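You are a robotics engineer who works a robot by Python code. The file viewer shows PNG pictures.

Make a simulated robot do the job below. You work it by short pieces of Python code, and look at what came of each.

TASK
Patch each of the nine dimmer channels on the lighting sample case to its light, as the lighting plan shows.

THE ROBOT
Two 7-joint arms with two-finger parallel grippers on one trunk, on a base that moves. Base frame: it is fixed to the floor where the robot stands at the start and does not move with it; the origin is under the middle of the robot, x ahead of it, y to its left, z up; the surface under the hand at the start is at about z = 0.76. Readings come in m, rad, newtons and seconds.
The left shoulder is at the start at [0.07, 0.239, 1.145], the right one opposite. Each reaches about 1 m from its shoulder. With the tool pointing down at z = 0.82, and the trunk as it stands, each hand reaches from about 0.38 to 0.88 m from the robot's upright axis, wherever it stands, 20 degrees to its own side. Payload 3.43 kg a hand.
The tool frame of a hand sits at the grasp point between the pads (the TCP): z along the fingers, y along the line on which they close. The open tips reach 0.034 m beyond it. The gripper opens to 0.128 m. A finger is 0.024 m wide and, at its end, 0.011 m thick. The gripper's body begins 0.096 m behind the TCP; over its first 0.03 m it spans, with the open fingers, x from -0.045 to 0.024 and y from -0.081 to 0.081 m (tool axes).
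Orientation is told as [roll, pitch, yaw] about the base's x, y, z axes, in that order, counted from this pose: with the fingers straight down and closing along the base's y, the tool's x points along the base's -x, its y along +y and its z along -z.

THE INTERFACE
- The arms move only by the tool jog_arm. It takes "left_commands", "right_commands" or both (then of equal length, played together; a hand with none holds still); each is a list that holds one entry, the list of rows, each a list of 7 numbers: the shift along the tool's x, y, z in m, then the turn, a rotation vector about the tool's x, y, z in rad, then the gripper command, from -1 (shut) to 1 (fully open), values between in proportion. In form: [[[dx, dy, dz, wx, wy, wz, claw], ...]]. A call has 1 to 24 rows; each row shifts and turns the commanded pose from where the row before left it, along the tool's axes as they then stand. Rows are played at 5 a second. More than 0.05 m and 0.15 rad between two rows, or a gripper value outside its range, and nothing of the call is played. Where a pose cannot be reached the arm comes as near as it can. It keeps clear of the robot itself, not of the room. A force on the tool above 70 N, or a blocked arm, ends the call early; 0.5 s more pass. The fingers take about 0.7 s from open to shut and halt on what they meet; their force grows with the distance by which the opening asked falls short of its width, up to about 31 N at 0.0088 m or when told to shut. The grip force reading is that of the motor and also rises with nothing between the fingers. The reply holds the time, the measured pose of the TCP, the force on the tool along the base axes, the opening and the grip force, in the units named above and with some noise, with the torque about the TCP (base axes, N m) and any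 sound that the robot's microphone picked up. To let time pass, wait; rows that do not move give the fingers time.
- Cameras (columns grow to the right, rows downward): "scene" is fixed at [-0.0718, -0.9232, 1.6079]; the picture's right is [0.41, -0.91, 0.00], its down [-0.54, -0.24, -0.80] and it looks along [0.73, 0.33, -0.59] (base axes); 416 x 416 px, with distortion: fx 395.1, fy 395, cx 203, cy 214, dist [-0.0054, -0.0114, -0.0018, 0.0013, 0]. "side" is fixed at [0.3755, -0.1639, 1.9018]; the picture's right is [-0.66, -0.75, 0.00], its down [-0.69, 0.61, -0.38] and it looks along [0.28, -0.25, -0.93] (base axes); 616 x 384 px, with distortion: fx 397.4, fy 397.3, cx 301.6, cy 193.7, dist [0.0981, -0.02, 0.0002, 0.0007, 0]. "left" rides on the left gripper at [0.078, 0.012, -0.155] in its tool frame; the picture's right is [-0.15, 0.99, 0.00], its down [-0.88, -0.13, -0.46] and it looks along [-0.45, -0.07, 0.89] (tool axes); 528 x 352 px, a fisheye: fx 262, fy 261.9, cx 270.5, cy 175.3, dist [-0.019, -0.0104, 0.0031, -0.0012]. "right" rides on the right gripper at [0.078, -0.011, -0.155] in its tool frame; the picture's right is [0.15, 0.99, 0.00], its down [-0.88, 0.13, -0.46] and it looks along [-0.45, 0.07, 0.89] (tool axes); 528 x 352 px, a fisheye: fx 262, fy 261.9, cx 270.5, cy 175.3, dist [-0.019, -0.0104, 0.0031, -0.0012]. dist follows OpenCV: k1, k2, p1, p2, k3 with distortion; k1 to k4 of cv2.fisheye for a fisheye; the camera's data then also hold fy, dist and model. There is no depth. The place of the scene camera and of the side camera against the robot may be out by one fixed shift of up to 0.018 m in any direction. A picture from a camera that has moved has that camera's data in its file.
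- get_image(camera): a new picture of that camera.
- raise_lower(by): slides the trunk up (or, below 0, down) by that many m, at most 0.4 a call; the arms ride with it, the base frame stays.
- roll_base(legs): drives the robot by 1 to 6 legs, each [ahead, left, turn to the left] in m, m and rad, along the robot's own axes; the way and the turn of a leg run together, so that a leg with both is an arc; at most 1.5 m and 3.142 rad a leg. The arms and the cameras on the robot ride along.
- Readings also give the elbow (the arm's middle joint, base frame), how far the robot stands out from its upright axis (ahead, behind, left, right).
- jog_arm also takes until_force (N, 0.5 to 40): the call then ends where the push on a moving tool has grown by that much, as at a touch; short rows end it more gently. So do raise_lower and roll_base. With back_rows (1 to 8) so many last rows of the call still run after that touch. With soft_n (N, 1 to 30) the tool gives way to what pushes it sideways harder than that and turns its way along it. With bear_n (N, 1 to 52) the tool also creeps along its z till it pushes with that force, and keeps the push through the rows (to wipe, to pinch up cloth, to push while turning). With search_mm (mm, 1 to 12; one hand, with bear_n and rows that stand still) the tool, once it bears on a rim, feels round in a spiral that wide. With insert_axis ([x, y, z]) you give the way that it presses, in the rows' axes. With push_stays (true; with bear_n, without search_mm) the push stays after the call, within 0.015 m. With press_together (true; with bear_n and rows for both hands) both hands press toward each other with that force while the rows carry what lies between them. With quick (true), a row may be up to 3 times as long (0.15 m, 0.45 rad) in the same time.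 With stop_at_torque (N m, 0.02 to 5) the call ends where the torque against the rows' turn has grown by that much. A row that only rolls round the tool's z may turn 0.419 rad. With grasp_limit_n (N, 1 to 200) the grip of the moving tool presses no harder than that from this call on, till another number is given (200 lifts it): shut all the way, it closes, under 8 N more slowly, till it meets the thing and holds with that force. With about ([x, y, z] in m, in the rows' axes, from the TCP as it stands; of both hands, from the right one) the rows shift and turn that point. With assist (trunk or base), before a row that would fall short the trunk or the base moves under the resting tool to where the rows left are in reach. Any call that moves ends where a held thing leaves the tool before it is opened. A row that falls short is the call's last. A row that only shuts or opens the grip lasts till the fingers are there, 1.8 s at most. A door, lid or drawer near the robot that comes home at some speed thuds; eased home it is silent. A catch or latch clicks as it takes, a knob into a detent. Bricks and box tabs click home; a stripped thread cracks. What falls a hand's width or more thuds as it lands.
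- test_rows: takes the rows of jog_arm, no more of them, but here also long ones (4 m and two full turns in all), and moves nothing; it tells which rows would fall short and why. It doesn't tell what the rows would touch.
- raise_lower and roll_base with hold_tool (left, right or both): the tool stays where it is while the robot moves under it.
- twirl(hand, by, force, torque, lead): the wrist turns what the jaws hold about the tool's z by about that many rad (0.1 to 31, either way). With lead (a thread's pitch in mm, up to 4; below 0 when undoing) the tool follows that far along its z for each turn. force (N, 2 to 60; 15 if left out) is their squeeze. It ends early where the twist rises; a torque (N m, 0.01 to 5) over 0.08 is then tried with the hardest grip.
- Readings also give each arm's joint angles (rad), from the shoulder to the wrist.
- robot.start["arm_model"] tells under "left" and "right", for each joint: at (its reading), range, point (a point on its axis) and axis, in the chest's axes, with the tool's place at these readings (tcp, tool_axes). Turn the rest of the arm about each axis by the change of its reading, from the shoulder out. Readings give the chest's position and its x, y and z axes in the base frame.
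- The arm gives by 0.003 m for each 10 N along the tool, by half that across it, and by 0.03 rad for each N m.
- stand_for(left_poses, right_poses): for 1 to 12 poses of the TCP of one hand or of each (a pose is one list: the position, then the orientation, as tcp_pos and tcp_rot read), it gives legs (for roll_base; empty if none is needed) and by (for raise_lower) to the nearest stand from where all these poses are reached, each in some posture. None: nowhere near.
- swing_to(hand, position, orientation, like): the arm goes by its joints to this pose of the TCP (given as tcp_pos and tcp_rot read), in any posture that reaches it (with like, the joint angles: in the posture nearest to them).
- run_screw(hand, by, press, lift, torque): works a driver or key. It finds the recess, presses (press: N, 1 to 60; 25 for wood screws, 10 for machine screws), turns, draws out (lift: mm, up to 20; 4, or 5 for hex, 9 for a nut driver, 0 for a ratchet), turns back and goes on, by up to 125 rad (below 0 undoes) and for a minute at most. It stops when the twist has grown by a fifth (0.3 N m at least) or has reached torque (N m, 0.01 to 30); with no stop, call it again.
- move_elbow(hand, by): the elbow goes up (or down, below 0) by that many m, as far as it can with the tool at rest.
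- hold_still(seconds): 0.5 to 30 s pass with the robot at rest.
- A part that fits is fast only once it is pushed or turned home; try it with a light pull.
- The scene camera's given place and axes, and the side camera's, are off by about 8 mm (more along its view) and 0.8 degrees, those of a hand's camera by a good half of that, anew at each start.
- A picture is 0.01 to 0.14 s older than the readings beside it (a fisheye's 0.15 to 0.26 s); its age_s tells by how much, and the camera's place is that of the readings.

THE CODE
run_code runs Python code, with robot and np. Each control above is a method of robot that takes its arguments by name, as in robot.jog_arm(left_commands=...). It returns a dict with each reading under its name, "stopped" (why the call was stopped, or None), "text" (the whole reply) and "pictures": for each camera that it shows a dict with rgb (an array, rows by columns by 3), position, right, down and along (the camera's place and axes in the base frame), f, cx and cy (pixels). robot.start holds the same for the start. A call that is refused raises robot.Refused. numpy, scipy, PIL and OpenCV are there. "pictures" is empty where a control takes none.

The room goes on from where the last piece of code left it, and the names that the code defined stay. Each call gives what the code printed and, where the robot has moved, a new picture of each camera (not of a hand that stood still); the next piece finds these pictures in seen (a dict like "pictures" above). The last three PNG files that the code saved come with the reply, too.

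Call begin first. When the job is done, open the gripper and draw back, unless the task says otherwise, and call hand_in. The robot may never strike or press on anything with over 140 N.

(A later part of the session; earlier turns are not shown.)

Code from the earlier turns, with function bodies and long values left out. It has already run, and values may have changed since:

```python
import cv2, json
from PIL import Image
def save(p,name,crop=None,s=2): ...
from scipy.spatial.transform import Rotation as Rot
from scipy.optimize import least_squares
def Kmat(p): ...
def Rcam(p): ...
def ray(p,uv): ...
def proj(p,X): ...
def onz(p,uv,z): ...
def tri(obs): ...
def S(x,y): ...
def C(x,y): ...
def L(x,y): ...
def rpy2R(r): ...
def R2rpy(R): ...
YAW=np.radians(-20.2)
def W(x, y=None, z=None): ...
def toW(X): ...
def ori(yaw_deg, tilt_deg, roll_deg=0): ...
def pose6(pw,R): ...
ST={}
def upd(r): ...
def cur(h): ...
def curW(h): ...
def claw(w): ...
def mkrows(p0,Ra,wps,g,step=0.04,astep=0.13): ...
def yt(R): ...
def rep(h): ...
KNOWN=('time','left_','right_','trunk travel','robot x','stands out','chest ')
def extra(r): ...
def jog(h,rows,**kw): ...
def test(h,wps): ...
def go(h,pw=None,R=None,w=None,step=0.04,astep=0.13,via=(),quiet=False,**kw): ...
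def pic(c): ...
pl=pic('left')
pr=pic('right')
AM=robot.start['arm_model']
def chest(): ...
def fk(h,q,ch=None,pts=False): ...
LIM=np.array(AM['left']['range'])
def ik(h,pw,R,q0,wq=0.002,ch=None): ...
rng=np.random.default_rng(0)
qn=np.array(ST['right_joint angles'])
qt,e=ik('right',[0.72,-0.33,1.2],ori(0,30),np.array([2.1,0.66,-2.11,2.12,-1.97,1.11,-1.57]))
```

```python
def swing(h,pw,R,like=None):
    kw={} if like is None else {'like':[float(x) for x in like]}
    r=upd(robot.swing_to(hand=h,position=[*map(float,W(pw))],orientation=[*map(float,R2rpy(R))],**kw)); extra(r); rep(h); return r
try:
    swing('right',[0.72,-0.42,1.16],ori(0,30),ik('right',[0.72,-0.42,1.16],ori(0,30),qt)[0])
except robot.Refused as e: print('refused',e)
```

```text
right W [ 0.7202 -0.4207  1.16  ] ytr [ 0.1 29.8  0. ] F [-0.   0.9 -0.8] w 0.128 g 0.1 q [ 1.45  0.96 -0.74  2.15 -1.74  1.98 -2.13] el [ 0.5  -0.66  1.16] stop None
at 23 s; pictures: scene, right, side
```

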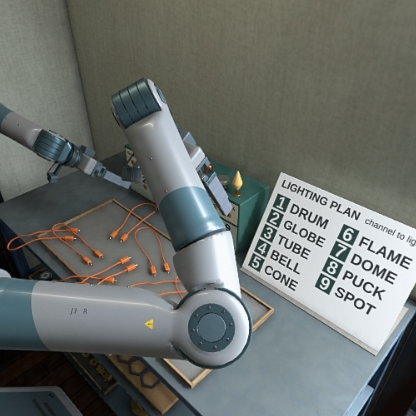

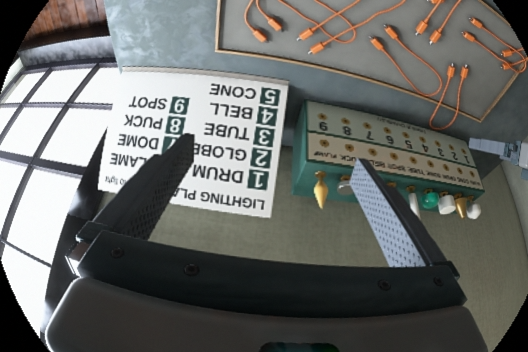

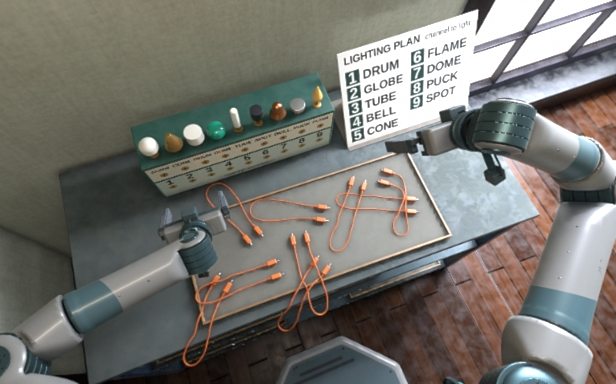

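```python
def snap(h,wait=0.5):
    r=upd(robot.hold_still(seconds=wait)); p=dict(pic(h)); p['tcp']=cur(h); p['hand']=h; p['w']=ST[h+'_gripper_width']; return p
CAL={'left':[],'right':[]}
r=upd(robot.move_elbow(hand='right',by=0.1)); rep('right')
views=[([0.84,0.10,0.93],(0,45,0)),([0.84,0.02,0.90],(0,30,0)),([0.82,0.05,0.92],(-25,40,0)),([0.82,0.10,0.95],(20,35,0)),([0.80,0.02,1.0],(0,25,15)),([0.84,-0.05,0.92],(0,50,-15)),([0.86,0.08,0.89],(0,38,0)),([0.76,0.1,1.0],(0,35,0))]
for pw,o in views:
    r=go('left',pw,ori(*o)); CAL['left'].append(snap('left'))
go('left',[0.72,0.25,1.08],ori(0,20))
```

```text
right W [ 0.7201 -0.4205  1.16  ] ytr [ 0.1 29.8  0. ] F [0.  0.4 0.4] w 0.128 g 0.0 q [ 1.45  0.96 -0.74  2.15 -1.74  1.98 -2.13] el [ 0.5  -0.66  1.16] stop None
  >> left joints allow a turn about the tool's z of: [1.92, -5.411]
left W [0.8402 0.0984 0.9306] ytr [ 0.1 45.  -0.1] F [-0.3  0.4 -0.4] w 0.1278 g 0.1 q [ 1.57  0.74 -1.77  2.09 -2.48  1.3  -1.6 ] el [0.57 0.42 1.16] stop None
  >> left joints allow a turn about the tool's z of: [1.745, -5.411]
left W [0.84   0.0218 0.9005] ytr [-0.3 30.  -0.3] F [ 0.2  0.3 -0.7] w 0.1278 g 0.1 q [ 1.58  0.53 -1.72  1.89 -2.14  1.33 -1.68] el [0.62 0.34 1.16] stop None
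  >> left joints allow a turn about the tool's z of: [1.571, -6.283]
left W [0.8202 0.0506 0.9204] ytr [-24.9  40.1   0. ] F [ 0.4  0.1 -0.4] w 0.1278 g 0.0 q [ 1.58  0.77 -1.73  2.07 -2.25  1.03 -2.06] el [0.56 0.43 1.15] stop None
  >> left joints allow a turn about the tool's z of: [1.745, -4.712]
left W [0.8188 0.0982 0.9501] ytr [20.  35.  -0.1] F [ 0.2  0.8 -0.8] w 0.1278 g 0.1 q [ 1.62  0.63 -1.65  2.02 -2.16  1.61 -1.4 ] el [0.59 0.38 1.17] stop None
  >> left joints allow a turn about the tool's z of: [1.222, -4.887]
left W [0.8013 0.0207 1.0015] ytr [-0.  25.6 14.8] F [-0.7 -0.7  1.3] w 0.1278 g 0.0 q [ 1.74  0.42 -1.64  1.89 -1.89  1.72 -1.76] el [0.63 0.3  1.22] stop None
  >> left joints allow a turn about the tool's z of: [2.618, -4.887]
left W [ 0.8382 -0.0492  0.9198] ytr [  0.2  51.  -15.1] F [ 0.1  0.1 -0.4] w 0.1278 g 0.1 q [ 1.44  0.49 -1.65  2.05 -2.65  1.35 -1.31] el [0.62 0.33 1.1 ] stop None
  >> left joints allow a turn about the tool's z of: [1.745, -5.585]
left W [0.8629 0.0802 0.8891] ytr [-0.6 37.9 -0.1] F [-0.8  0.5 -0.7] w 0.1278 g 0.0 q [ 1.53  0.66 -1.73  1.93 -2.34  1.25 -1.71] el [0.59 0.39 1.14] stop None
  >> left joints allow a turn about the tool's z of: [1.396, -4.887]
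left W [0.759  0.1004 1.0001] ytr [-0.2 35.1  0. ] F [ 0.3  0.  -0.5] w 0.1278 g 0.0 q [ 1.72  0.79 -1.63  2.26 -2.07  1.48 -1.64] el [0.55 0.43 1.2 ] stop None
  >> left joints allow a turn about the tool's z of: [0.873, -5.061]
left W [0.7194 0.2488 1.083 ] ytr [-0.1 20.  -0.5] F [ 0.1 -0.3 -0.4] w 0.1278 g 0.1 q [ 1.88  1.09 -1.5   2.1  -1.57  1.6  -2.14] el [0.44 0.51 1.22] stop None
at 42 s; pictures: scene, left, side
```

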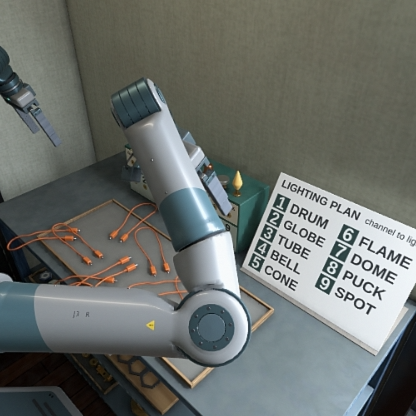

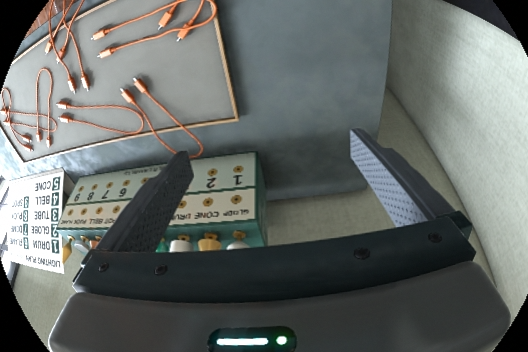

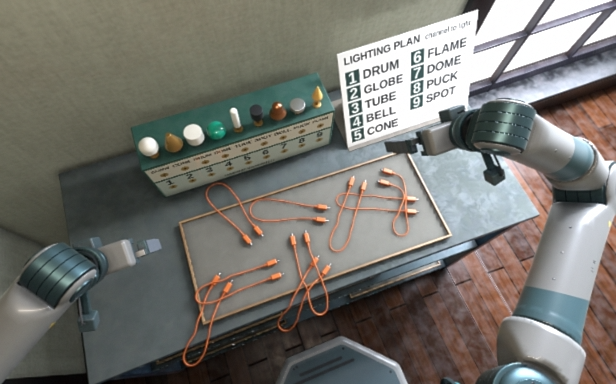

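```python
go('right',[0.78,-0.3,1.0],ori(0,35))
views=[([0.84,-0.24,0.93],(0,45,0)),([0.84,-0.16,0.90],(0,30,0)),([0.82,-0.19,0.92],(25,40,0)),([0.82,-0.24,0.95],(-20,35,0)),([0.80,-0.16,1.0],(0,25,-15)),([0.84,-0.09,0.92],(0,50,15)),([0.86,-0.22,0.89],(0,38,0)),([0.76,-0.24,1.0],(0,35,0))]
for pw,o in views:
    r=go('right',pw,ori(*o)); CAL['right'].append(snap('right'))
for h in CAL:
    for p in CAL[h]:
        t,R=p['tcp']; print(h,R.T@(p['position']-t),Rot.from_matrix(R.T@Rcam(p)).as_rotvec())
```

```text
>> right joints allow a turn about the tool's z of: [5.061, -1.222]
right W [ 0.7799 -0.3008  1.0003] ytr [-0.3 35.3 -0.3] F [0.1 0.  0. ] w 0.128 g 0.1 q [ 1.4   0.79 -1.18  2.2  -2.13  1.71 -1.88] el [ 0.55 -0.61  1.1 ] stop None
  >> right joints allow a turn about the tool's z of: [5.411, -1.92]
right W [ 0.8376 -0.2393  0.929 ] ytr [-0.  45.   0.1] F [ 0.2 -1.  -0.6] w 0.128 g 0.0 q [ 1.27  0.65 -1.3   2.09 -2.52  1.58 -1.82] el [ 0.58 -0.56  1.04] stop None
  >> right joints allow a turn about the tool's z of: [5.236, -1.396]
right W [ 0.8409 -0.1609  0.9028] ytr [ 0.1 29.8  0.1] F [-0.4 -0.1 -0.4] w 0.128 g 0.2 q [ 1.31  0.44 -1.3   1.86 -2.27  1.66 -1.85] el [ 0.62 -0.48  1.04] stop None
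  >> right joints allow a turn about the tool's z of: [6.109, -1.745]
right W [ 0.8193 -0.1907  0.9192] ytr [25.4 39.9 -0.1] F [ 0.3 -0.8 -0.4] w 0.128 g 0.0 q [ 1.28  0.68 -1.29  2.07 -2.28  1.32 -2.22] el [ 0.57 -0.57  1.04] stop None
  >> right joints allow a turn about the tool's z of: [4.712, -1.745]
right W [ 0.8214 -0.2394  0.9492] ytr [-20.4  35.1   0.1] F [-0.1  0.1  0.1] w 0.128 g 0.0 q [ 1.43  0.54 -1.36  1.99 -2.26  1.84 -1.49] el [ 0.62 -0.52  1.09] stop None
  >> right joints allow a turn about the tool's z of: [4.712, -1.222]
right W [ 0.7996 -0.1614  1.0009] ytr [  0.   25.9 -15.1] F [-0.1 -0.1  0.3] w 0.128 g 0.1 q [ 1.74  0.35 -1.61  1.85 -1.88  1.76 -1.74] el [ 0.64 -0.44  1.21] stop None
  >> right joints allow a turn about the tool's z of: [4.887, -2.618]
right W [ 0.8396 -0.0897  0.9202] ytr [ 0.1 50.9 15. ] F [ 0.1 -1.   0. ] w 0.128 g 0.0 q [ 1.45  0.41 -1.64  2.   -2.62  1.39 -1.3 ] el [ 0.63 -0.47  1.09] stop None
  >> right joints allow a turn about the tool's z of: [5.411, -1.92]
right W [ 0.8585 -0.2205  0.8904] ytr [-0.  38.2  0.1] F [1.1 0.6 0.2] w 0.128 g 0.0 q [ 1.54  0.59 -1.71  1.93 -2.33  1.32 -1.65] el [ 0.61 -0.54  1.13] stop None
  >> right joints allow a turn about the tool's z of: [4.887, -1.571]
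right W [ 0.761  -0.2409  1.0006] ytr [ 0.4 35.1 -0.2] F [0.1 0.3 0.2] w 0.128 g 0.1 q [ 1.72  0.7  -1.62  2.24 -2.06  1.53 -1.59] el [ 0.58 -0.58  1.2 ] stop None
left [ 0.077   0.0124 -0.1559] [-0.3489 -0.4068  1.6813]
left [ 0.0782  0.013  -0.1544] [-0.3525 -0.4037  1.6805]
left [ 0.0777  0.0111 -0.1553] [-0.3513 -0.4077  1.681 ]
left [ 0.0772  0.0133 -0.1548] [-0.3481 -0.4068  1.6805]
left [ 0.0782  0.0109 -0.1547] [-0.35   -0.4075  1.6819]
left [ 0.0773  0.0128 -0.1551] [-0.3466 -0.4063  1.6823]
left [ 0.0785  0.0126 -0.1546] [-0.3482 -0.407   1.6817]
left [ 0.0779  0.0135 -0.1547] [-0.3488 -0.4067  1.6815]
right [ 0.077  -0.0118 -0.1538] [-0.3909 -0.3378  1.3968]
right [ 0.077  -0.0115 -0.1551] [-0.3889 -0.3371  1.3962]
right [ 0.0767 -0.0121 -0.1542] [-0.3908 -0.3366  1.3947]
right [ 0.0771 -0.0105 -0.1548] [-0.3917 -0.3363  1.3945]
right [ 0.077  -0.01   -0.1541] [-0.3893 -0.3374  1.3945]
right [ 0.0778 -0.0105 -0.1528] [-0.3915 -0.3391  1.394 ]
right [ 0.0758 -0.0109 -0.1536] [-0.389  -0.3374  1.3927]
right [ 0.0772 -0.0108 -0.154 ] [-0.3887 -0.3376  1.3941]
at 60 s; pictures: scene, right, side
```

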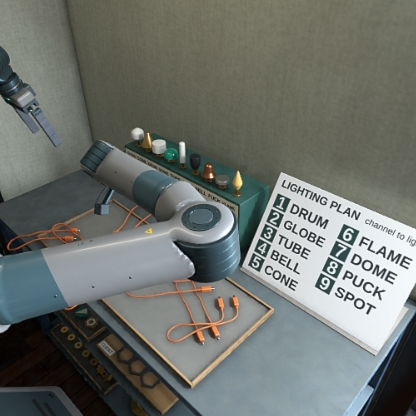

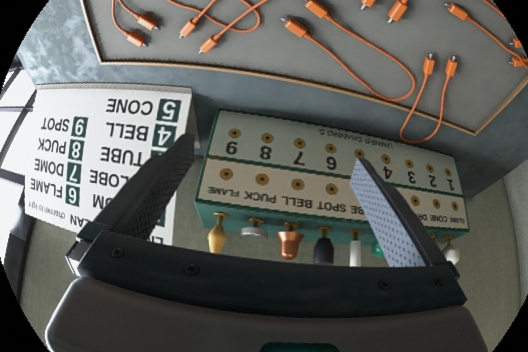

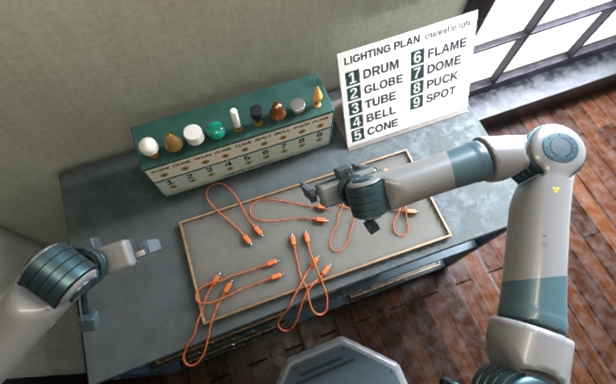

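```python
KNOWN=KNOWN+('left joints allow','right joints allow')
def rings(p):
    im=p['rgb'].astype(np.float32); hsv=cv2.cvtColor(p['rgb'],cv2.COLOR_RGB2HSV)
    m=((hsv[...,0]>=14)&(hsv[...,0]<=32)&(hsv[...,1]>105)&(hsv[...,2]>45)).astype(np.uint8)
    m=cv2.morphologyEx(m,cv2.MORPH_CLOSE,np.ones((2,2),np.uint8)) if False else m
    cs,_=cv2.findContours(m,cv2.RETR_EXTERNAL,cv2.CHAIN_APPROX_NONE); out=[]
    g=im[...,0]
    for c in cs:
        a=cv2.contourArea(c)
        if a<25 or a>600 or len(c)<8: continue
        e=cv2.fitEllipse(c); ea=np.pi*e[1][0]*e[1][1]/4
        if abs(a/ea-1)>0.12 or min(e[1])/max(e[1])<0.45: continue
        x,y=e[0]; rr=min(e[1])*0.36
        Y,X=np.mgrid[0:g.shape[0],0:g.shape[1]]; k=(X-x)**2+(Y-y)**2<=rr*rr
        mm=np.zeros_like(m); cv2.drawContours(mm,[c],-1,1,-1)
        ref=np.median(g[(mm>0)&~k]); w=np.clip(ref*0.85-g[k],0,None)
        if w.max()<0.2*ref: continue
        out.append([(w*X[k]).sum()/w.sum(),(w*Y[k]).sum()/w.sum(),x,y,max(e[1])])
    return np.array(out)
def grid(g):
    x0,y0,z0,pitch,dz,yaw=g[:6]; out={}
    for r_ in(0,1):
        for c in range(9):
            d=(4-c)*pitch
            out[(r_,c+1)]=np.array([x0-np.sin(yaw)*d,y0+np.cos(yaw)*d,z0+r_*dz])
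    return out
g0=np.array([0.961,-0.07,0.84,0.056,0.078,0])
OBS=[]
for h in CAL:
    for p in CAL[h]:
        d=rings(p); n=0; res=[]
        for k,X in grid(g0).items():
            uv=proj(p,W(X)); e=np.linalg.norm(d[:,:2]-uv,axis=1); j=e.argmin()
            if e[j]<11: OBS.append((h,p,k,d[j,:2],d[j,2:4])); n+=1; res.append(d[j,:2]-uv)
        print(h,len(d),n,np.mean(res,0))
def fixcam(p,c):
    q=dict(p); R=Rcam(p); q['position']=p['position']+R@c[:3]; R2=R@Rot.from_rotvec(c[3:6]).as_matrix()
    q['right'],q['down'],q['along']=R2.T; return q
def fit(idx):
    def f(x):
        G=grid(x[:6]); c={'left':x[6:12],'right':x[12:18]}; cache={}; out=[]
        for o in OBS:
            h,p,k=o[:3]
            if id(p) not in cache: cache[id(p)]=fixcam(p,c[h])
            out+=list(proj(cache[id(p)],W(G[k]))-o[idx])
        return np.r_[out,x[6:9]/0.005*.3,x[9:12]/0.01*.3,x[12:15]/0.005*.3,x[15:18]/0.01*.3]
    s=least_squares(f,np.r_[g0,np.zeros(12)],loss='soft_l1',f_scale=0.5,x_scale=0.01)
    print(s.x[:6],s.x[6:12],s.x[12:],'rms',np.sqrt(np.mean(s.fun[:-12]**2))); print(np.sqrt(np.diag(np.linalg.inv(s.jac.T@s.jac)))*0.4); return s
s1=fit(3); s2=fit(4)
```

```text
numpy/_core/fromnumeric.py:3860: RuntimeWarning: Mean of empty slice.
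  return _methods._mean(a, axis=axis, dtype=dtype,
numpy/_core/_methods.py:144: RuntimeWarning: invalid value encountered in scalar divide
  ret = ret.dtype.type(ret / rcount)
left 12 0 nan
left 9 0 nan
left 11 0 nan
left 14 2 [-2.3987 -9.9483]
left 11 10 [-4.8066 -6.7435]
left 14 0 nan
left 11 0 nan
left 11 9 [ 0.5167 -9.3086]
right 15 4 [-5.0199 -9.1994]
right 11 6 [-3.2282 -8.6404]
right 14 2 [ -3.9279 -10.0962]
right 15 12 [-3.3792 -7.5867]
right 14 13 [ 2.9868 -5.4561]
right 15 1 [-6.3715 -8.5694]
right 14 2 [-5.966  -8.7065]
right 14 14 [-0.7065 -7.1751]
[ 0.975  -0.0709  0.814   0.0569  0.0799 -0.0117] [ 0.0012  0.002   0.0038  0.0029  0.0025 -0.0084] [-0.0008 -0.0037  0.0003 -0.0015 -0.0083 -0.0034] rms 0.19502323850084186
[0.001  0.0007 0.0008 0.0002 0.0003 0.0023 0.0017 0.002  0.0011 0.0043 0.0036 0.0018 0.001  0.0012 0.0009 0.0018 0.0023 0.0013]
[ 0.9753 -0.071   0.814   0.0568  0.0798 -0.0113] [ 0.0005  0.0028  0.0037  0.0052  0.0034 -0.0082] [-0.0004 -0.0038  0.0002 -0.0012 -0.0092 -0.003 ] rms 0.23619759594152942
[0.001  0.0007 0.0008 0.0002 0.0003 0.0023 0.0017 0.002  0.0012 0.0044 0.0037 0.0018 0.001  0.0012 0.0009 0.0018 0.0023 0.0013]
at 60 s; pictures: none, as the robot has not moved
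```

```python
g0=s1.x[:6].copy(); CC={'left':s1.x[6:12],'right':s1.x[12:18]}
OBS=[]
for h in CAL:
    for p in CAL[h]:
        d=rings(p); n=0; res=[]; q=fixcam(p,CC[h])
        for k,X in grid(g0).items():
            uv=proj(q,W(X)); e=np.linalg.norm(d[:,:2]-uv,axis=1); j=e.argmin()
            if e[j]<4: OBS.append((h,p,k,d[j,:2],d[j,2:4])); n+=1; res.append(d[j,:2]-uv)
        print(h,len(d),n,np.mean(res,0))
s1=fit(3); s2=fit(4)
g0=s1.x[:6].copy(); CC={'left':s1.x[6:12],'right':s1.x[12:18]}
for k in grid(g0):
    o=[(fixcam(p,CC[h]),uv) for h,p,kk,uv,_ in OBS if kk==k]
    X,e=tri(o); print(k,len(o),toW(X),toW(X)-grid(g0)[k])
```

```text
left 12 12 [0.3255 1.053 ]
left 9 9 [ 1.4915 -0.3869]
left 11 11 [-0.8024  0.2896]
left 14 14 [ 0.3795 -0.1276]
left 11 11 [-0.287   0.0636]
left 14 14 [-0.3158  0.5878]
left 11 11 [ 0.2706 -0.1953]
left 11 11 [ 0.2298 -0.0336]
right 15 15 [-0.3995 -0.1187]
right 11 11 [-0.1731  0.1489]
right 14 14 [-0.0391 -0.1829]
right 15 15 [ 0.1055 -0.0334]
right 14 13 [-0.166  -0.0298]
right 15 15 [0.0484 0.2436]
right 14 14 [0.0949 0.8502]
right 14 14 [ 0.2623 -0.008 ]
[ 0.9741 -0.0705  0.8146  0.057   0.08   -0.0104] [-0.0001  0.0026  0.0015  0.0045  0.007  -0.0088] [-0.0012 -0.0041 -0.0004 -0.0033 -0.0062 -0.0038] rms 0.36985264079572466
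[0.0003 0.0003 0.0004 0.0001 0.0001 0.001  0.0006 0.0006 0.0003 0.0014 0.0012 0.0006 0.0005 0.0006 0.0003 0.0013 0.001  0.0005]
[ 0.9746 -0.0705  0.8146  0.057   0.0799 -0.01  ] [-0.0003  0.003   0.0015  0.0057  0.0076 -0.0088] [-0.0009 -0.004  -0.0004 -0.0028 -0.0064 -0.0037] rms 0.3888499697199007
[0.0003 0.0003 0.0004 0.0001 0.0001 0.001  0.0006 0.0006 0.0003 0.0014 0.0012 0.0006 0.0005 0.0006 0.0003 0.0013 0.0011 0.0005]
(0, 1) 10 [0.9768 0.1576 0.8145] [ 0.0003  0.0002 -0.0001]
(0, 2) 14 [0.9763 0.1006 0.8144] [ 0.0005  0.0002 -0.0002]
(0, 3) 13 [0.9755 0.0435 0.8144] [ 0.0002  0.0001 -0.0002]
(0, 4) 14 [ 0.9749 -0.0136  0.8144] [ 0.0002 -0.     -0.0001]
(0, 5) 12 [ 0.9744 -0.0706  0.8144] [ 0.0003 -0.     -0.0002]
(0, 6) 14 [ 0.9735 -0.1275  0.8147] [-0.     -0.      0.0001]
(0, 7) 12 [ 0.9728 -0.1845  0.8148] [-0.0001  0.      0.0002]
(0, 8) 11 [ 0.9731 -0.2415  0.8142] [ 0.0007 -0.     -0.0004]
(0, 9) 8 [ 0.9715 -0.2982  0.8148] [-0.0002  0.0003  0.0002]
(1, 1) 11 [0.9769 0.1578 0.8946] [ 0.0004  0.0004 -0.    ]
(1, 2) 12 [0.9762 0.1007 0.8945] [ 0.0003  0.0003 -0.0001]
(1, 3) 13 [0.9753 0.0435 0.8947] [-0.      0.      0.0001]
(1, 4) 10 [ 0.9749 -0.0136  0.8944] [ 0.0002 -0.     -0.0002]
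(1, 5) 10 [ 0.974  -0.0705  0.8946] [-0.0001 -0.     -0.    ]
(1, 6) 10 [ 0.9729 -0.1275  0.895 ] [-0.0006  0.      0.0004]
(1, 7) 12 [ 0.9728 -0.1843  0.8947] [-0.0001  0.0002  0.0001]
(1, 8) 9 [ 0.9719 -0.2412  0.8948] [-0.0004  0.0003  0.0002]
(1, 9) 9 [ 0.9712 -0.2981  0.8947] [-0.0005  0.0004  0.0001]
at 60 s; pictures: none, as the robot has not moved
```

```python
SB={k:W(v) for k,v in grid(g0).items()}
YAW=YAW+g0[5]; RW=Rot.from_euler('z',YAW).as_matrix()
SOCK={k:toW(v) for k,v in SB.items()}; print(np.degrees(YAW),SOCK[(0,1)],SOCK[(1,9)])
def look(h,wait=0.5): return fixcam(snap(h,wait),CC[h])
def projW(p,X): return proj(p,np.array(X,float)@RW.T)
def ortho(p,xr,yr,z,res=0.0005,gridstep=0.02,name=None):
    xs=np.arange(xr[1],xr[0],-res); ys=np.arange(yr[1],yr[0],-res)
    Y,X=np.meshgrid(ys,xs); uv=projW(p,np.c_[X.ravel(),Y.ravel(),np.full(X.size,z)]).astype(np.float32).reshape(*X.shape,2)
    im=cv2.remap(p['rgb'],uv[...,0],uv[...,1],cv2.INTER_CUBIC)
    if gridstep:
        ov=im.copy()
        for x in np.arange(np.ceil(xr[0]/gridstep)*gridstep,xr[1],gridstep):
            v=int(round((xr[1]-x)/res)); cv2.line(ov,(0,v),(im.shape[1],v),(255,255,255),1); cv2.putText(im,'%.2f'%x,(2,v-2),0,0.45,(255,255,0),1); cv2.putText(ov,'%.2f'%x,(2,v-2),0,0.45,(255,255,0),1)
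        for y in np.arange(np.ceil(yr[0]/gridstep)*gridstep,yr[1],gridstep):
            u=int(round((yr[1]-y)/res)); cv2.line(ov,(u,0),(u,im.shape[0]),(255,255,255),1); cv2.putText(im,'%.2f'%y,(u+2,12),0,0.45,(255,255,0),1); cv2.putText(ov,'%.2f'%y,(u+2,12),0,0.45,(255,255,0),1)
        im=cv2.addWeighted(im,0.75,ov,0.25,0)
    if name: Image.fromarray(im).save(name)
    return im
go('right',[0.74,-0.38,0.92],ori(0,-5)); pa=look('right')
go('right',[0.70,-0.16,0.92],ori(0,-5)); pb=look('right')
go('right',[0.70,-0.30,1.0],ori(0,-5)); 
go('left',[0.70,0.05,0.92],ori(0,-5)); pc=look('left')
ortho(pa,(0.55,0.92),(-0.58,-0.15),0.77,0.0004,0.05,'a.png')
ortho(pb,(0.45,0.95),(-0.35,0.05),0.77,0.0004,0.05,'b.png')
ortho(pc,(0.45,0.95),(-0.15,0.33),0.77,0.0004,0.05,'c.png');
```

```text
-20.79826659200953 [0.9748 0.1676 0.8146] [ 0.9748 -0.2883  0.8946]
right W [ 0.7389 -0.3785  0.9201] ytr [ 0.1 -4.8 -0.2] F [ 0.3  0.2 -0.3] w 0.128 g 0.0 q [ 1.64  0.89 -1.64  1.83 -1.48  1.59 -2.19] el [ 0.53 -0.63  1.17] stop None
right W [ 0.701  -0.1615  0.9194] ytr [-0.3 -5.2  0.2] F [-1.4  0.2 -0.2] w 0.128 g 0.1 q [ 1.64  0.48 -1.62  1.88 -1.43  1.55 -1.73] el [ 0.63 -0.49  1.17] stop None
right W [ 0.702  -0.3004  0.9998] ytr [ 0.1 -5.2  0.5] F [-0.5 -0.5  0. ] w 0.128 g 0.0 q [ 1.74  0.78 -1.55  1.94 -1.33  1.68 -1.96] el [ 0.56 -0.6   1.2 ] stop None
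left W [0.7027 0.0526 0.9186] ytr [-0.1 -5.2  0.4] F [0.  0.8 0.7] w 0.1278 g 0.1 q [ 1.63  0.58 -1.61  1.91 -1.44  1.57 -1.84] el [0.6  0.37 1.16] stop None
at 69 s; pictures: scene, right, left, side, a.png, b.png, c.png
```

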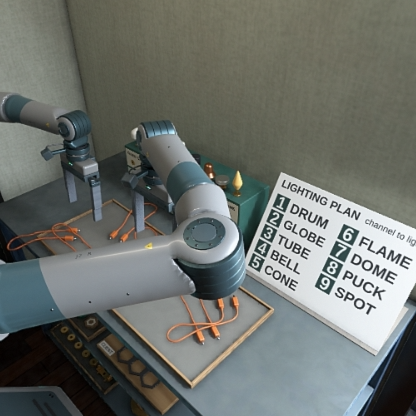

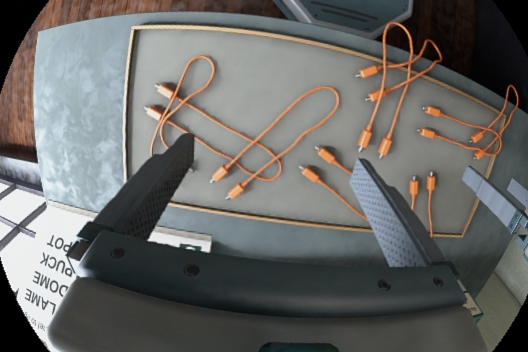

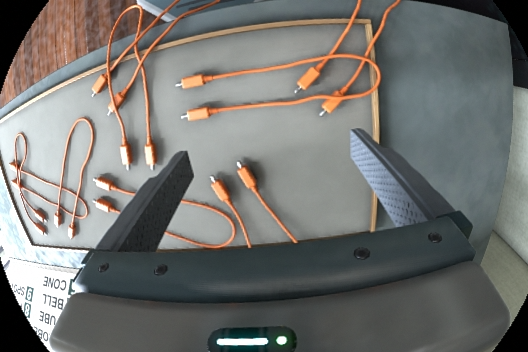

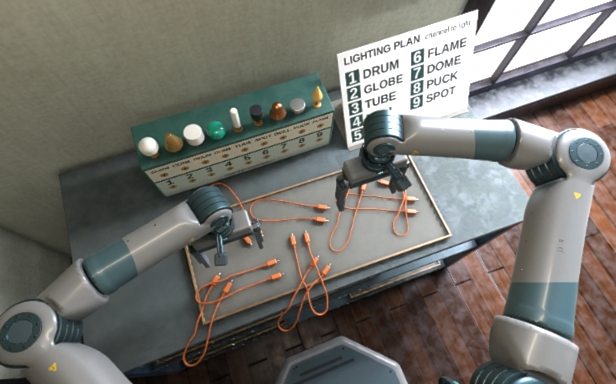

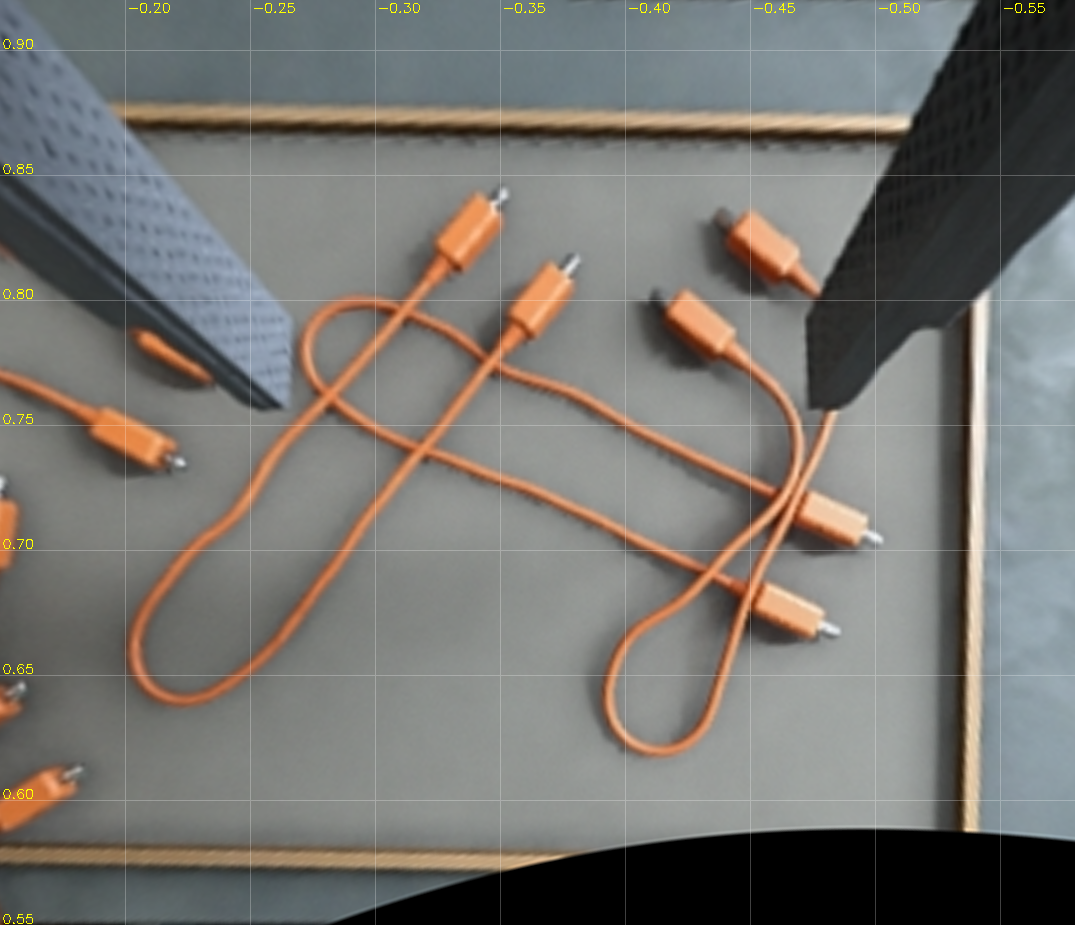

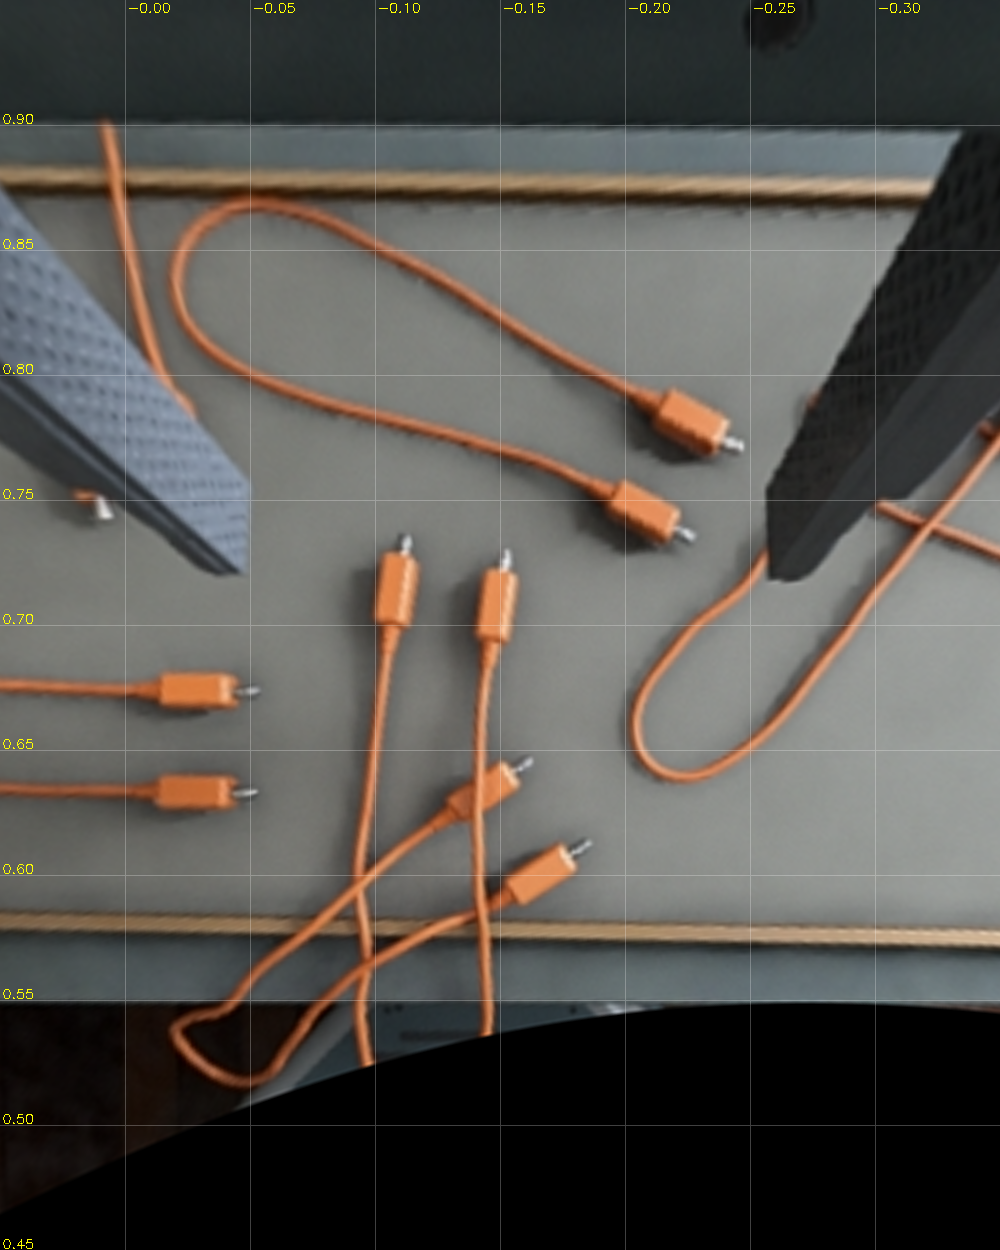

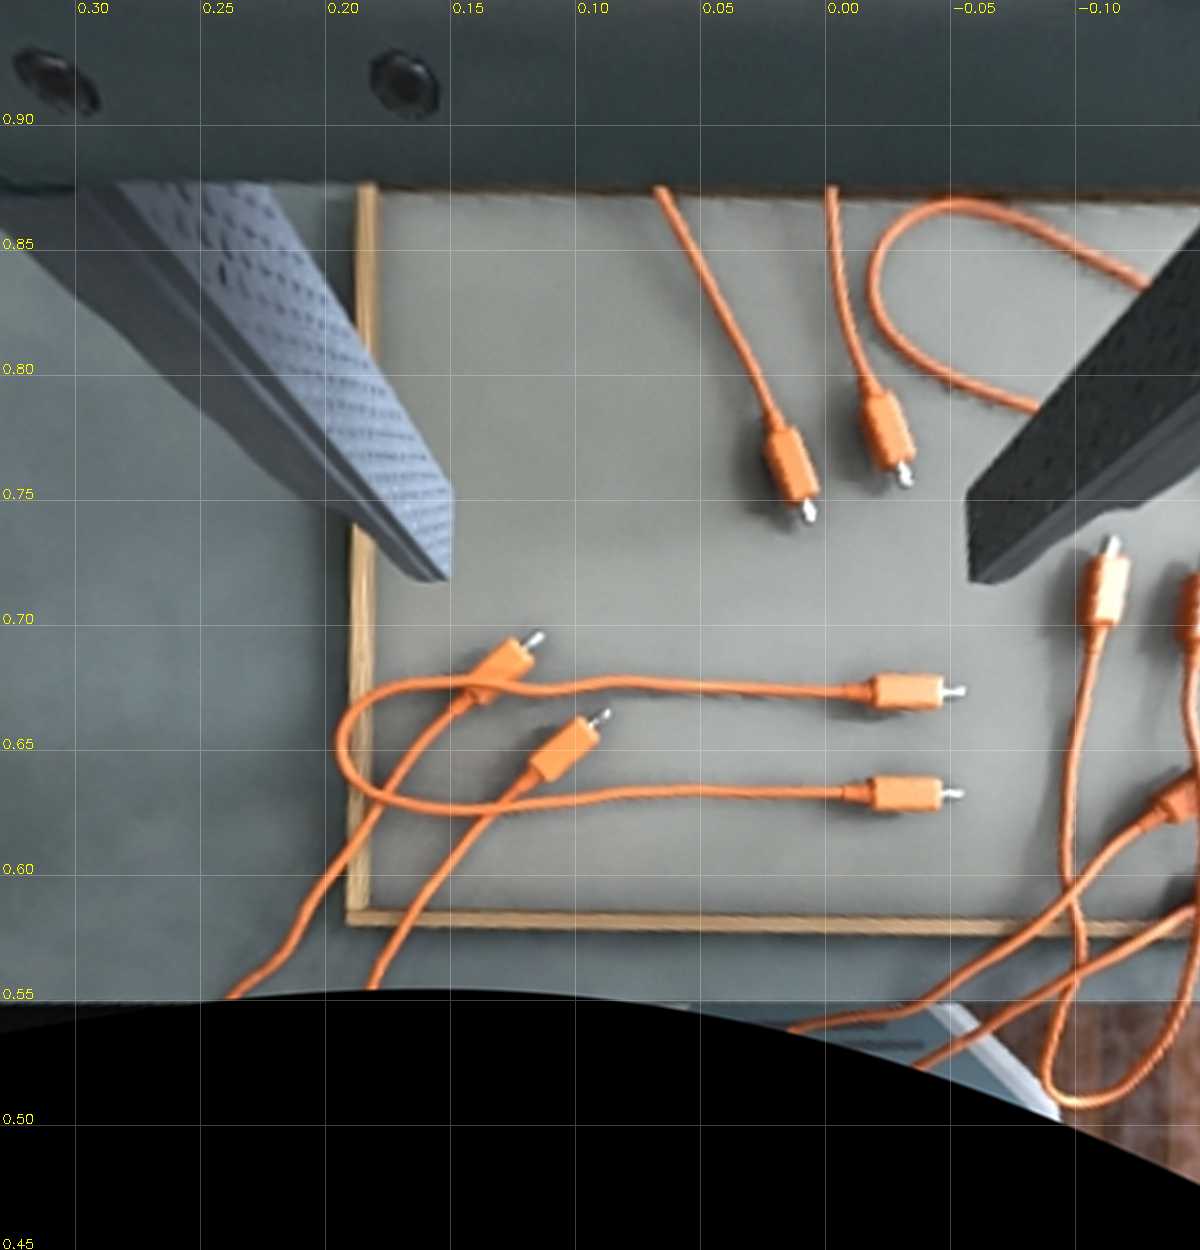

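```python
go('left',[0.70,0.25,1.05],ori(0,10))
go('right',[0.635,-0.32,0.84],ori(0,0),w=0.03)
r=go('right',[0.635,-0.32,0.785],ori(0,0),step=0.003,until_force=2.0)
upd(robot.hold_still(seconds=0.5)); rep('right')
go('right',[0.635,-0.32,0.83],ori(0,25))
r=go('right',[0.635,-0.32,0.785],ori(0,25),step=0.003,until_force=2.0)
upd(robot.hold_still(seconds=0.5)); rep('right')
go('right',[0.635,-0.32,0.86],ori(0,25),w=0.07)
go('right',[0.80,-0.345,0.83],ori(-37,5)); p1=look('right')
go('right',[0.80,-0.345,0.83],ori(30,20)); p2=look('right')
go('right',[0.79,-0.335,0.83],ori(-37,25)); p3=look('right')
def crop(p,X,half=45,s=8):
    u,v=np.round(projW(p,X)).astype(int); M=np.array([[s,0,-(u-half)*s+(s-1)/2],[0,s,-(v-half)*s+(s-1)/2]],float)
    return cv2.warpAffine(p['rgb'],M,(2*half*s,2*half*s),flags=cv2.INTER_CUBIC),(u-half,v-half,s)
Image.fromarray(np.hstack([crop(p,[0.815,-0.352,0.77],50,6)[0] for p in(p1,p2,p3)])).save('a.png')
```

```text
left W [0.6979 0.2494 1.0503] ytr [ 0.3  9.8 -0.1] F [ 0.3  0.6 -0.3] w 0.1278 g 0.1 q [ 1.83  1.05 -1.49  2.06 -1.47  1.68 -2.13] el [0.46 0.51 1.21] stop None
right W [ 0.6325 -0.3203  0.8403] ytr [ 0.1  0.2 -0.1] F [ 0.4 -0.4  0.2] w 0.03 g 0.0 q [ 1.53  0.9  -1.73  2.24 -1.71  1.44 -1.78] el [ 0.53 -0.64  1.13] stop None
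  >> stopped in row 16 (right hand): the force on the tool changed by as much as was asked; the commanded pose now lies on the row's line, as far along as the tool got
right W [ 0.6365 -0.3207  0.8002] ytr [ 0.1  0.1 -0.1] F [0.6 0.7 0.6] w 0.03 g 0.0 q [ 1.46  0.9  -1.75  2.21 -1.79  1.4  -1.79] el [ 0.53 -0.63  1.1 ] stop stopped in row 16 (right hand): the force on the tool changed by as much as was asked; the commanded pose now lies on the row's line, as far along as the tool got
right W [ 0.6366 -0.3188  0.8009] ytr [ 0.1  0.2 -0.1] F [ 0.1  0.6 -0.9] w 0.03 g 0.0 q [ 1.46  0.89 -1.75  2.21 -1.79  1.4  -1.79] el [ 0.53 -0.64  1.11] stop None
right W [ 0.6352 -0.3216  0.8306] ytr [-0.  24.9 -0.1] F [-0.2  0.3 -0.7] w 0.03 g 0.1 q [ 1.42  0.96 -1.76  2.51 -2.32  1.48 -1.51] el [ 0.51 -0.65  1.09] stop None
  >> stopped in row 12 (right hand): the force on the tool changed by as much as was asked; the commanded pose now lies on the row's line, as far along as the tool got
right W [ 0.6354 -0.3209  0.8024] ytr [-0.1 24.7 -0.2] F [ 0.7 -0.5 -0.8] w 0.03 g 0.1 q [ 1.36  0.95 -1.79  2.48 -2.4   1.45 -1.5 ] el [ 0.51 -0.65  1.08] stop stopped in row 12 (right hand): the force on the tool changed by as much as was asked; the commanded pose now lies on the row's line, as far along as the tool got
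right W [ 0.6352 -0.3208  0.8025] ytr [ 0.1 24.6 -0.1] F [ 0.3 -0.1  0. ] w 0.03 g 0.0 q [ 1.36  0.95 -1.79  2.48 -2.4   1.45 -1.5 ] el [ 0.51 -0.65  1.08] stop None
  >> right hand out of reach, approached as far as the arm can: row 2 (row 2: joint 4 at its end (1 is at the shoulder); short by 0.01 m and 0.0 rad)
right W [ 0.6366 -0.3183  0.8502] ytr [ 0.1 24.6  0. ] F [ 0.4 -0.5  0.8] w 0.07 g 0.0 q [ 1.45  0.96 -1.72  2.52 -2.25  1.5  -1.52] el [ 0.51 -0.65  1.1 ] stop None
right W [ 0.8015 -0.3448  0.8334] ytr [-37.3   5.2   0.2] F [-0.1  0.3  0.2] w 0.07 g 0.1 q [ 1.48  0.76 -1.62  1.73 -1.75  1.48 -1.5 ] el [ 0.57 -0.59  1.1 ] stop None
right W [ 0.7981 -0.349   0.8282] ytr [29.9 19.8  0.2] F [-0.3 -0.1  0.6] w 0.07 g 0.0 q [ 1.48  0.94 -1.66  1.91 -1.85  1.12 -2.62] el [ 0.52 -0.65  1.1 ] stop None
right W [ 0.7893 -0.3334  0.8293] ytr [-36.9  25.3  -0.1] F [-0.8 -0.2  1. ] w 0.07 g 0.0 q [ 1.41  0.74 -1.6   1.98 -2.16  1.64 -1.23] el [ 0.57 -0.58  1.07] stop None
at 91 s; pictures: scene, right, left, side, a.png
```

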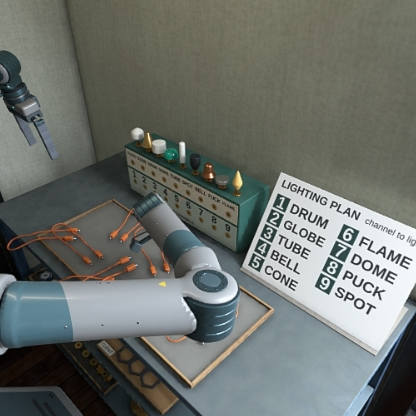

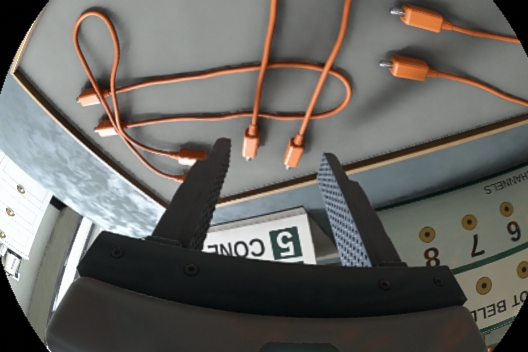

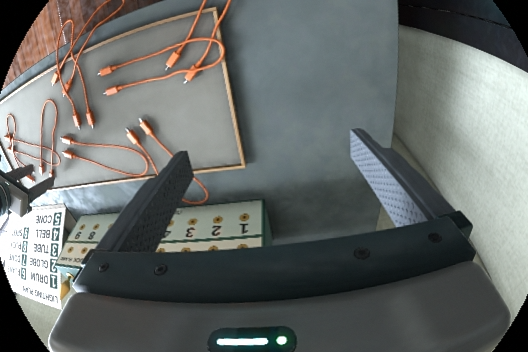

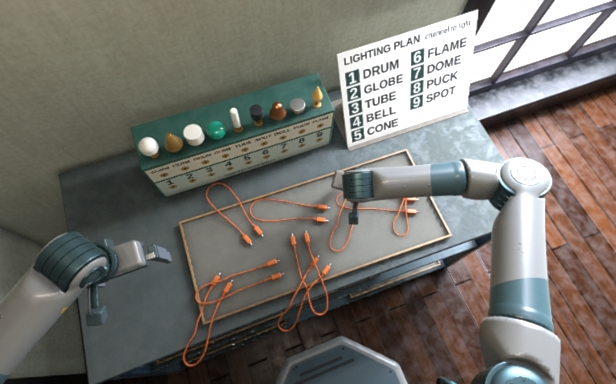

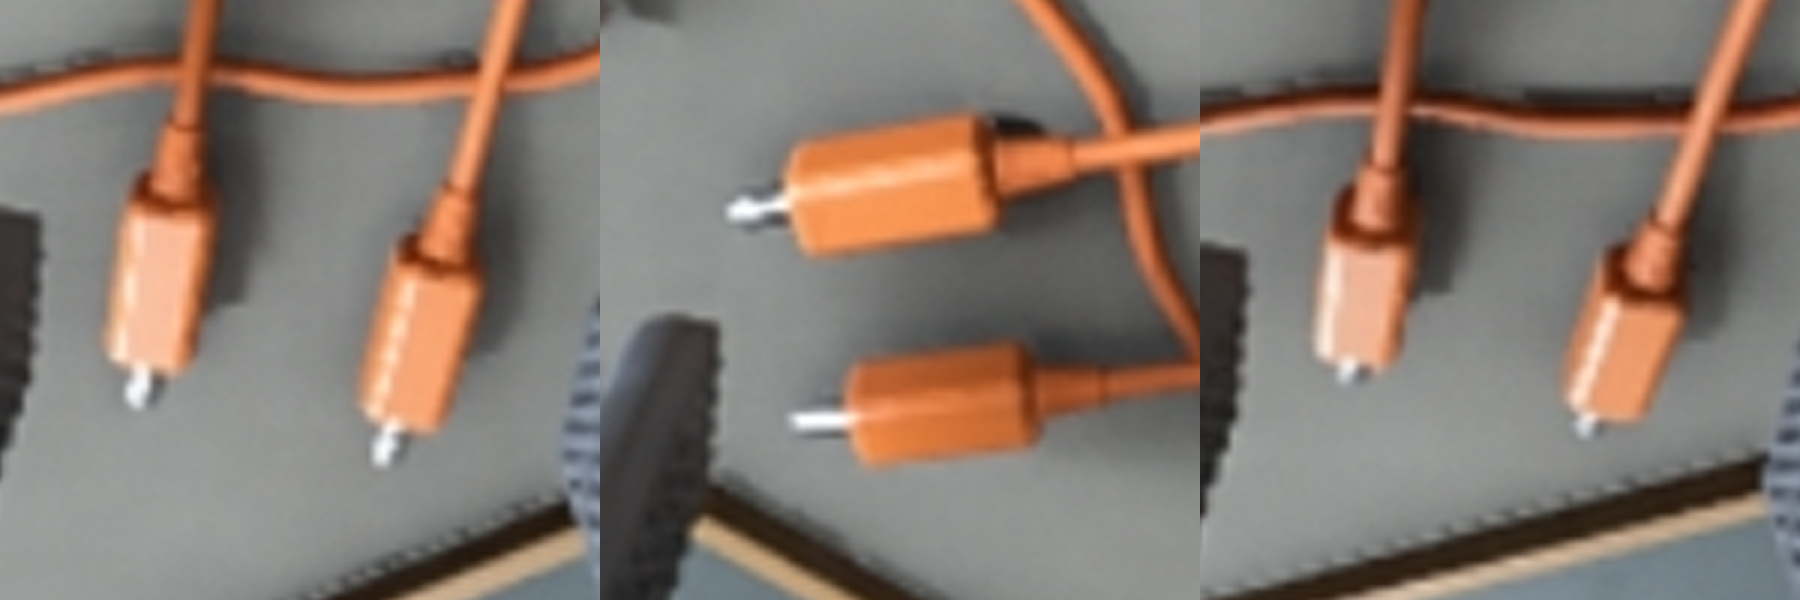

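```python
from scipy.spatial import ConvexHull
def orange(p):
    im=p['rgb'].astype(np.float32); return (im[...,0]-0.5*im[...,1]-0.5*im[...,2])/(im.sum(2)*0.5+120)
def edgepts(p,uv,half,thr=0.13,s=4):
    o=orange(p); u,v=np.round(uv).astype(int); M=np.array([[s,0,-(u-half)*s],[0,s,-(v-half)*s]],float)
    c=cv2.warpAffine(o,M,(2*half*s,2*half*s),flags=cv2.INTER_CUBIC)
    cs,_=cv2.findContours((c>thr).astype(np.uint8),cv2.RETR_LIST,cv2.CHAIN_APPROX_NONE)
    cs=[k[::2,0] for k in cs if len(k)>40]
    if not cs: return np.zeros((0,2))
    P=np.vstack(cs).astype(float); P=P[(P.min(1)>1)&(P.max(1)<2*half*s-2)]
    return P/s+[u-half,v-half]
DIM=np.array([0.028,0.013,0.013])
def plugR(yaw,pitch,roll): return Rot.from_euler('ZYX',[yaw,-pitch,roll]).as_matrix()
def parts(dim):
    Lb,Wb,Hb=dim; rr=0.002; B=[]
    for sy in(-1,1):
        for sz in(-1,1):
            for a in np.radians([0,45,90]):
                for sx in(-1,1):
                    B.append([sx*(Lb/2-0.001),sy*(Wb/2-rr+rr*np.cos(a)),sz*(Hb/2-rr+rr*np.sin(a))])
                    B.append([sx*Lb/2,sy*(Wb/2-rr+.5*rr*np.cos(a)),sz*(Hb/2-rr+.5*rr*np.sin(a))])
    a=np.linspace(0,2*np.pi,10,endpoint=False)
    cyl=lambda x,r: np.c_[np.full(10,x),r*np.cos(a),r*np.sin(a)]
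    return [np.array(B),np.vstack([cyl(-Lb/2,0.004),cyl(-Lb/2-0.012,0.003)]),np.vstack([cyl(Lb/2,0.002),cyl(Lb/2+0.011,0.002)])]
def hulls(p,x,dim=None):
    R=plugR(*x[3:6]); out=[]
    for P in parts(DIM if dim is None else dim):
        uv=projW(p,x[:3]+P@R.T); out.append((uv,ConvexHull(uv)))
    return out
def sdist(p,x,E,dim=None):
    H=hulls(p,x,dim); return np.minimum(*[(E@h.equations[:,:2].T+h.equations[:,2]).max(1) for uv,h in H[:2]])
def fitplug(ps,x0,sig=(0.01,0.01,0.001,0.3,0.05,0.05),fitdim=False,gates=(6,3,1.5,1.2),mask=None):
    x0=np.array(x0,float); x=np.r_[x0,DIM] if fitdim else x0.copy(); sig=np.array(sig)
    Es=[edgepts(p,projW(p,x0[:3]),45) for p in ps]
    if mask: Es=[E[mask(p,E)] for p,E in zip(ps,Es)]
    for gate in gates:
        dim=x[6:] if fitdim else None; sel=[]
        for p,E in zip(ps,Es):
            d=sdist(p,x[:6],E,dim); R=plugR(*x[3:6]); b=projW(p,x[:3]-R[:,0]*0.026); 
            ax=projW(p,x[:3])-b; k=(np.abs(d)<gate)&((E-b)@ax/np.linalg.norm(ax)>1.5); sel.append(E[k])
        f=lambda x: np.r_[np.concatenate([sdist(p,x[:6],E,x[6:] if fitdim else None) for p,E in zip(ps,sel)]),(x[:6]-x0)/sig*1.5]
        s=least_squares(f,x,loss='soft_l1',f_scale=0.4,x_scale=np.r_[[0.001]*3,[0.05]*3,[0.001]*3][:len(x)],diff_step=None,max_nfev=15); x=s.x
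    return x,np.sqrt(np.mean(s.fun[:-6]**2)),[len(e) for e in sel]
def overlay(p,xs,half=40,s=7,center=None):
    xs=np.atleast_2d(xs); im,(u0,v0,s)=crop(p,xs[0][:3] if center is None else center,half,s)
    for x in xs:
        for uv,h in hulls(p,x[:6]): cv2.polylines(im,[np.round((uv[h.vertices]-[u0,v0])*s+(s-1)/2).astype(np.int32)],True,(0,255,0),1)
    return im
def fx(x): return '%s ypr %s'%(np.round(x[:3],4),np.round(np.degrees(x[3:6]),1))
xs=[]
for x0 in([0.828,-0.338,0.772,np.radians(-38),0,0],[0.801,-0.367,0.772,np.radians(-36),0,0]):
    x,e,n=fitplug([p1,p2,p3],x0,sig=(0.01,0.01,0.01,0.3,0.2,0.2),fitdim=True); print(fx(x),x[6:],e,n); xs.append(x[:6])
    for p in(p1,p2,p3): x1,e,n=fitplug([p],x0); print('   single',fx(x1),e,n)
Image.fromarray(np.hstack([overlay(p,xs,50,6,[0.815,-0.352,0.77]) for p in(p1,p2,p3)])).save('a.png')
```

```text
[ 0.8252 -0.337   0.7729] ypr [-41.2   1.5  -8.2] [0.0268 0.0123 0.0132] 0.4361284820707147 [178, 196, 148]
   single [ 0.8262 -0.3379  0.772 ] ypr [-40.   -2.7  -2.9] 0.3809212117845304 [176]
   single [ 0.8265 -0.3354  0.7702] ypr [-39.5  -0.8   1.2] 0.2755990898074685 [200]
   single [ 0.8273 -0.3381  0.772 ] ypr [-39.3  -5.5  -0.9] 0.3524240757696246 [137]
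[ 0.7977 -0.3653  0.7732] ypr [-39.5  -0.5 -15.5] [0.027  0.0116 0.0139] 0.49464685623870475 [180, 218, 115]
   single [ 0.7994 -0.3666  0.7719] ypr [-38.5 -10.5   6.3] 0.372954626264102 [170]
   single [ 0.7979 -0.3649  0.7723] ypr [-38.8  -1.8  -1.7] 0.40727157905174005 [220]
   single [ 0.7998 -0.3662  0.7718] ypr [-38.8  -9.1   3.5] 0.45999915872947406 [111]
at 91 s; pictures: a.png
```

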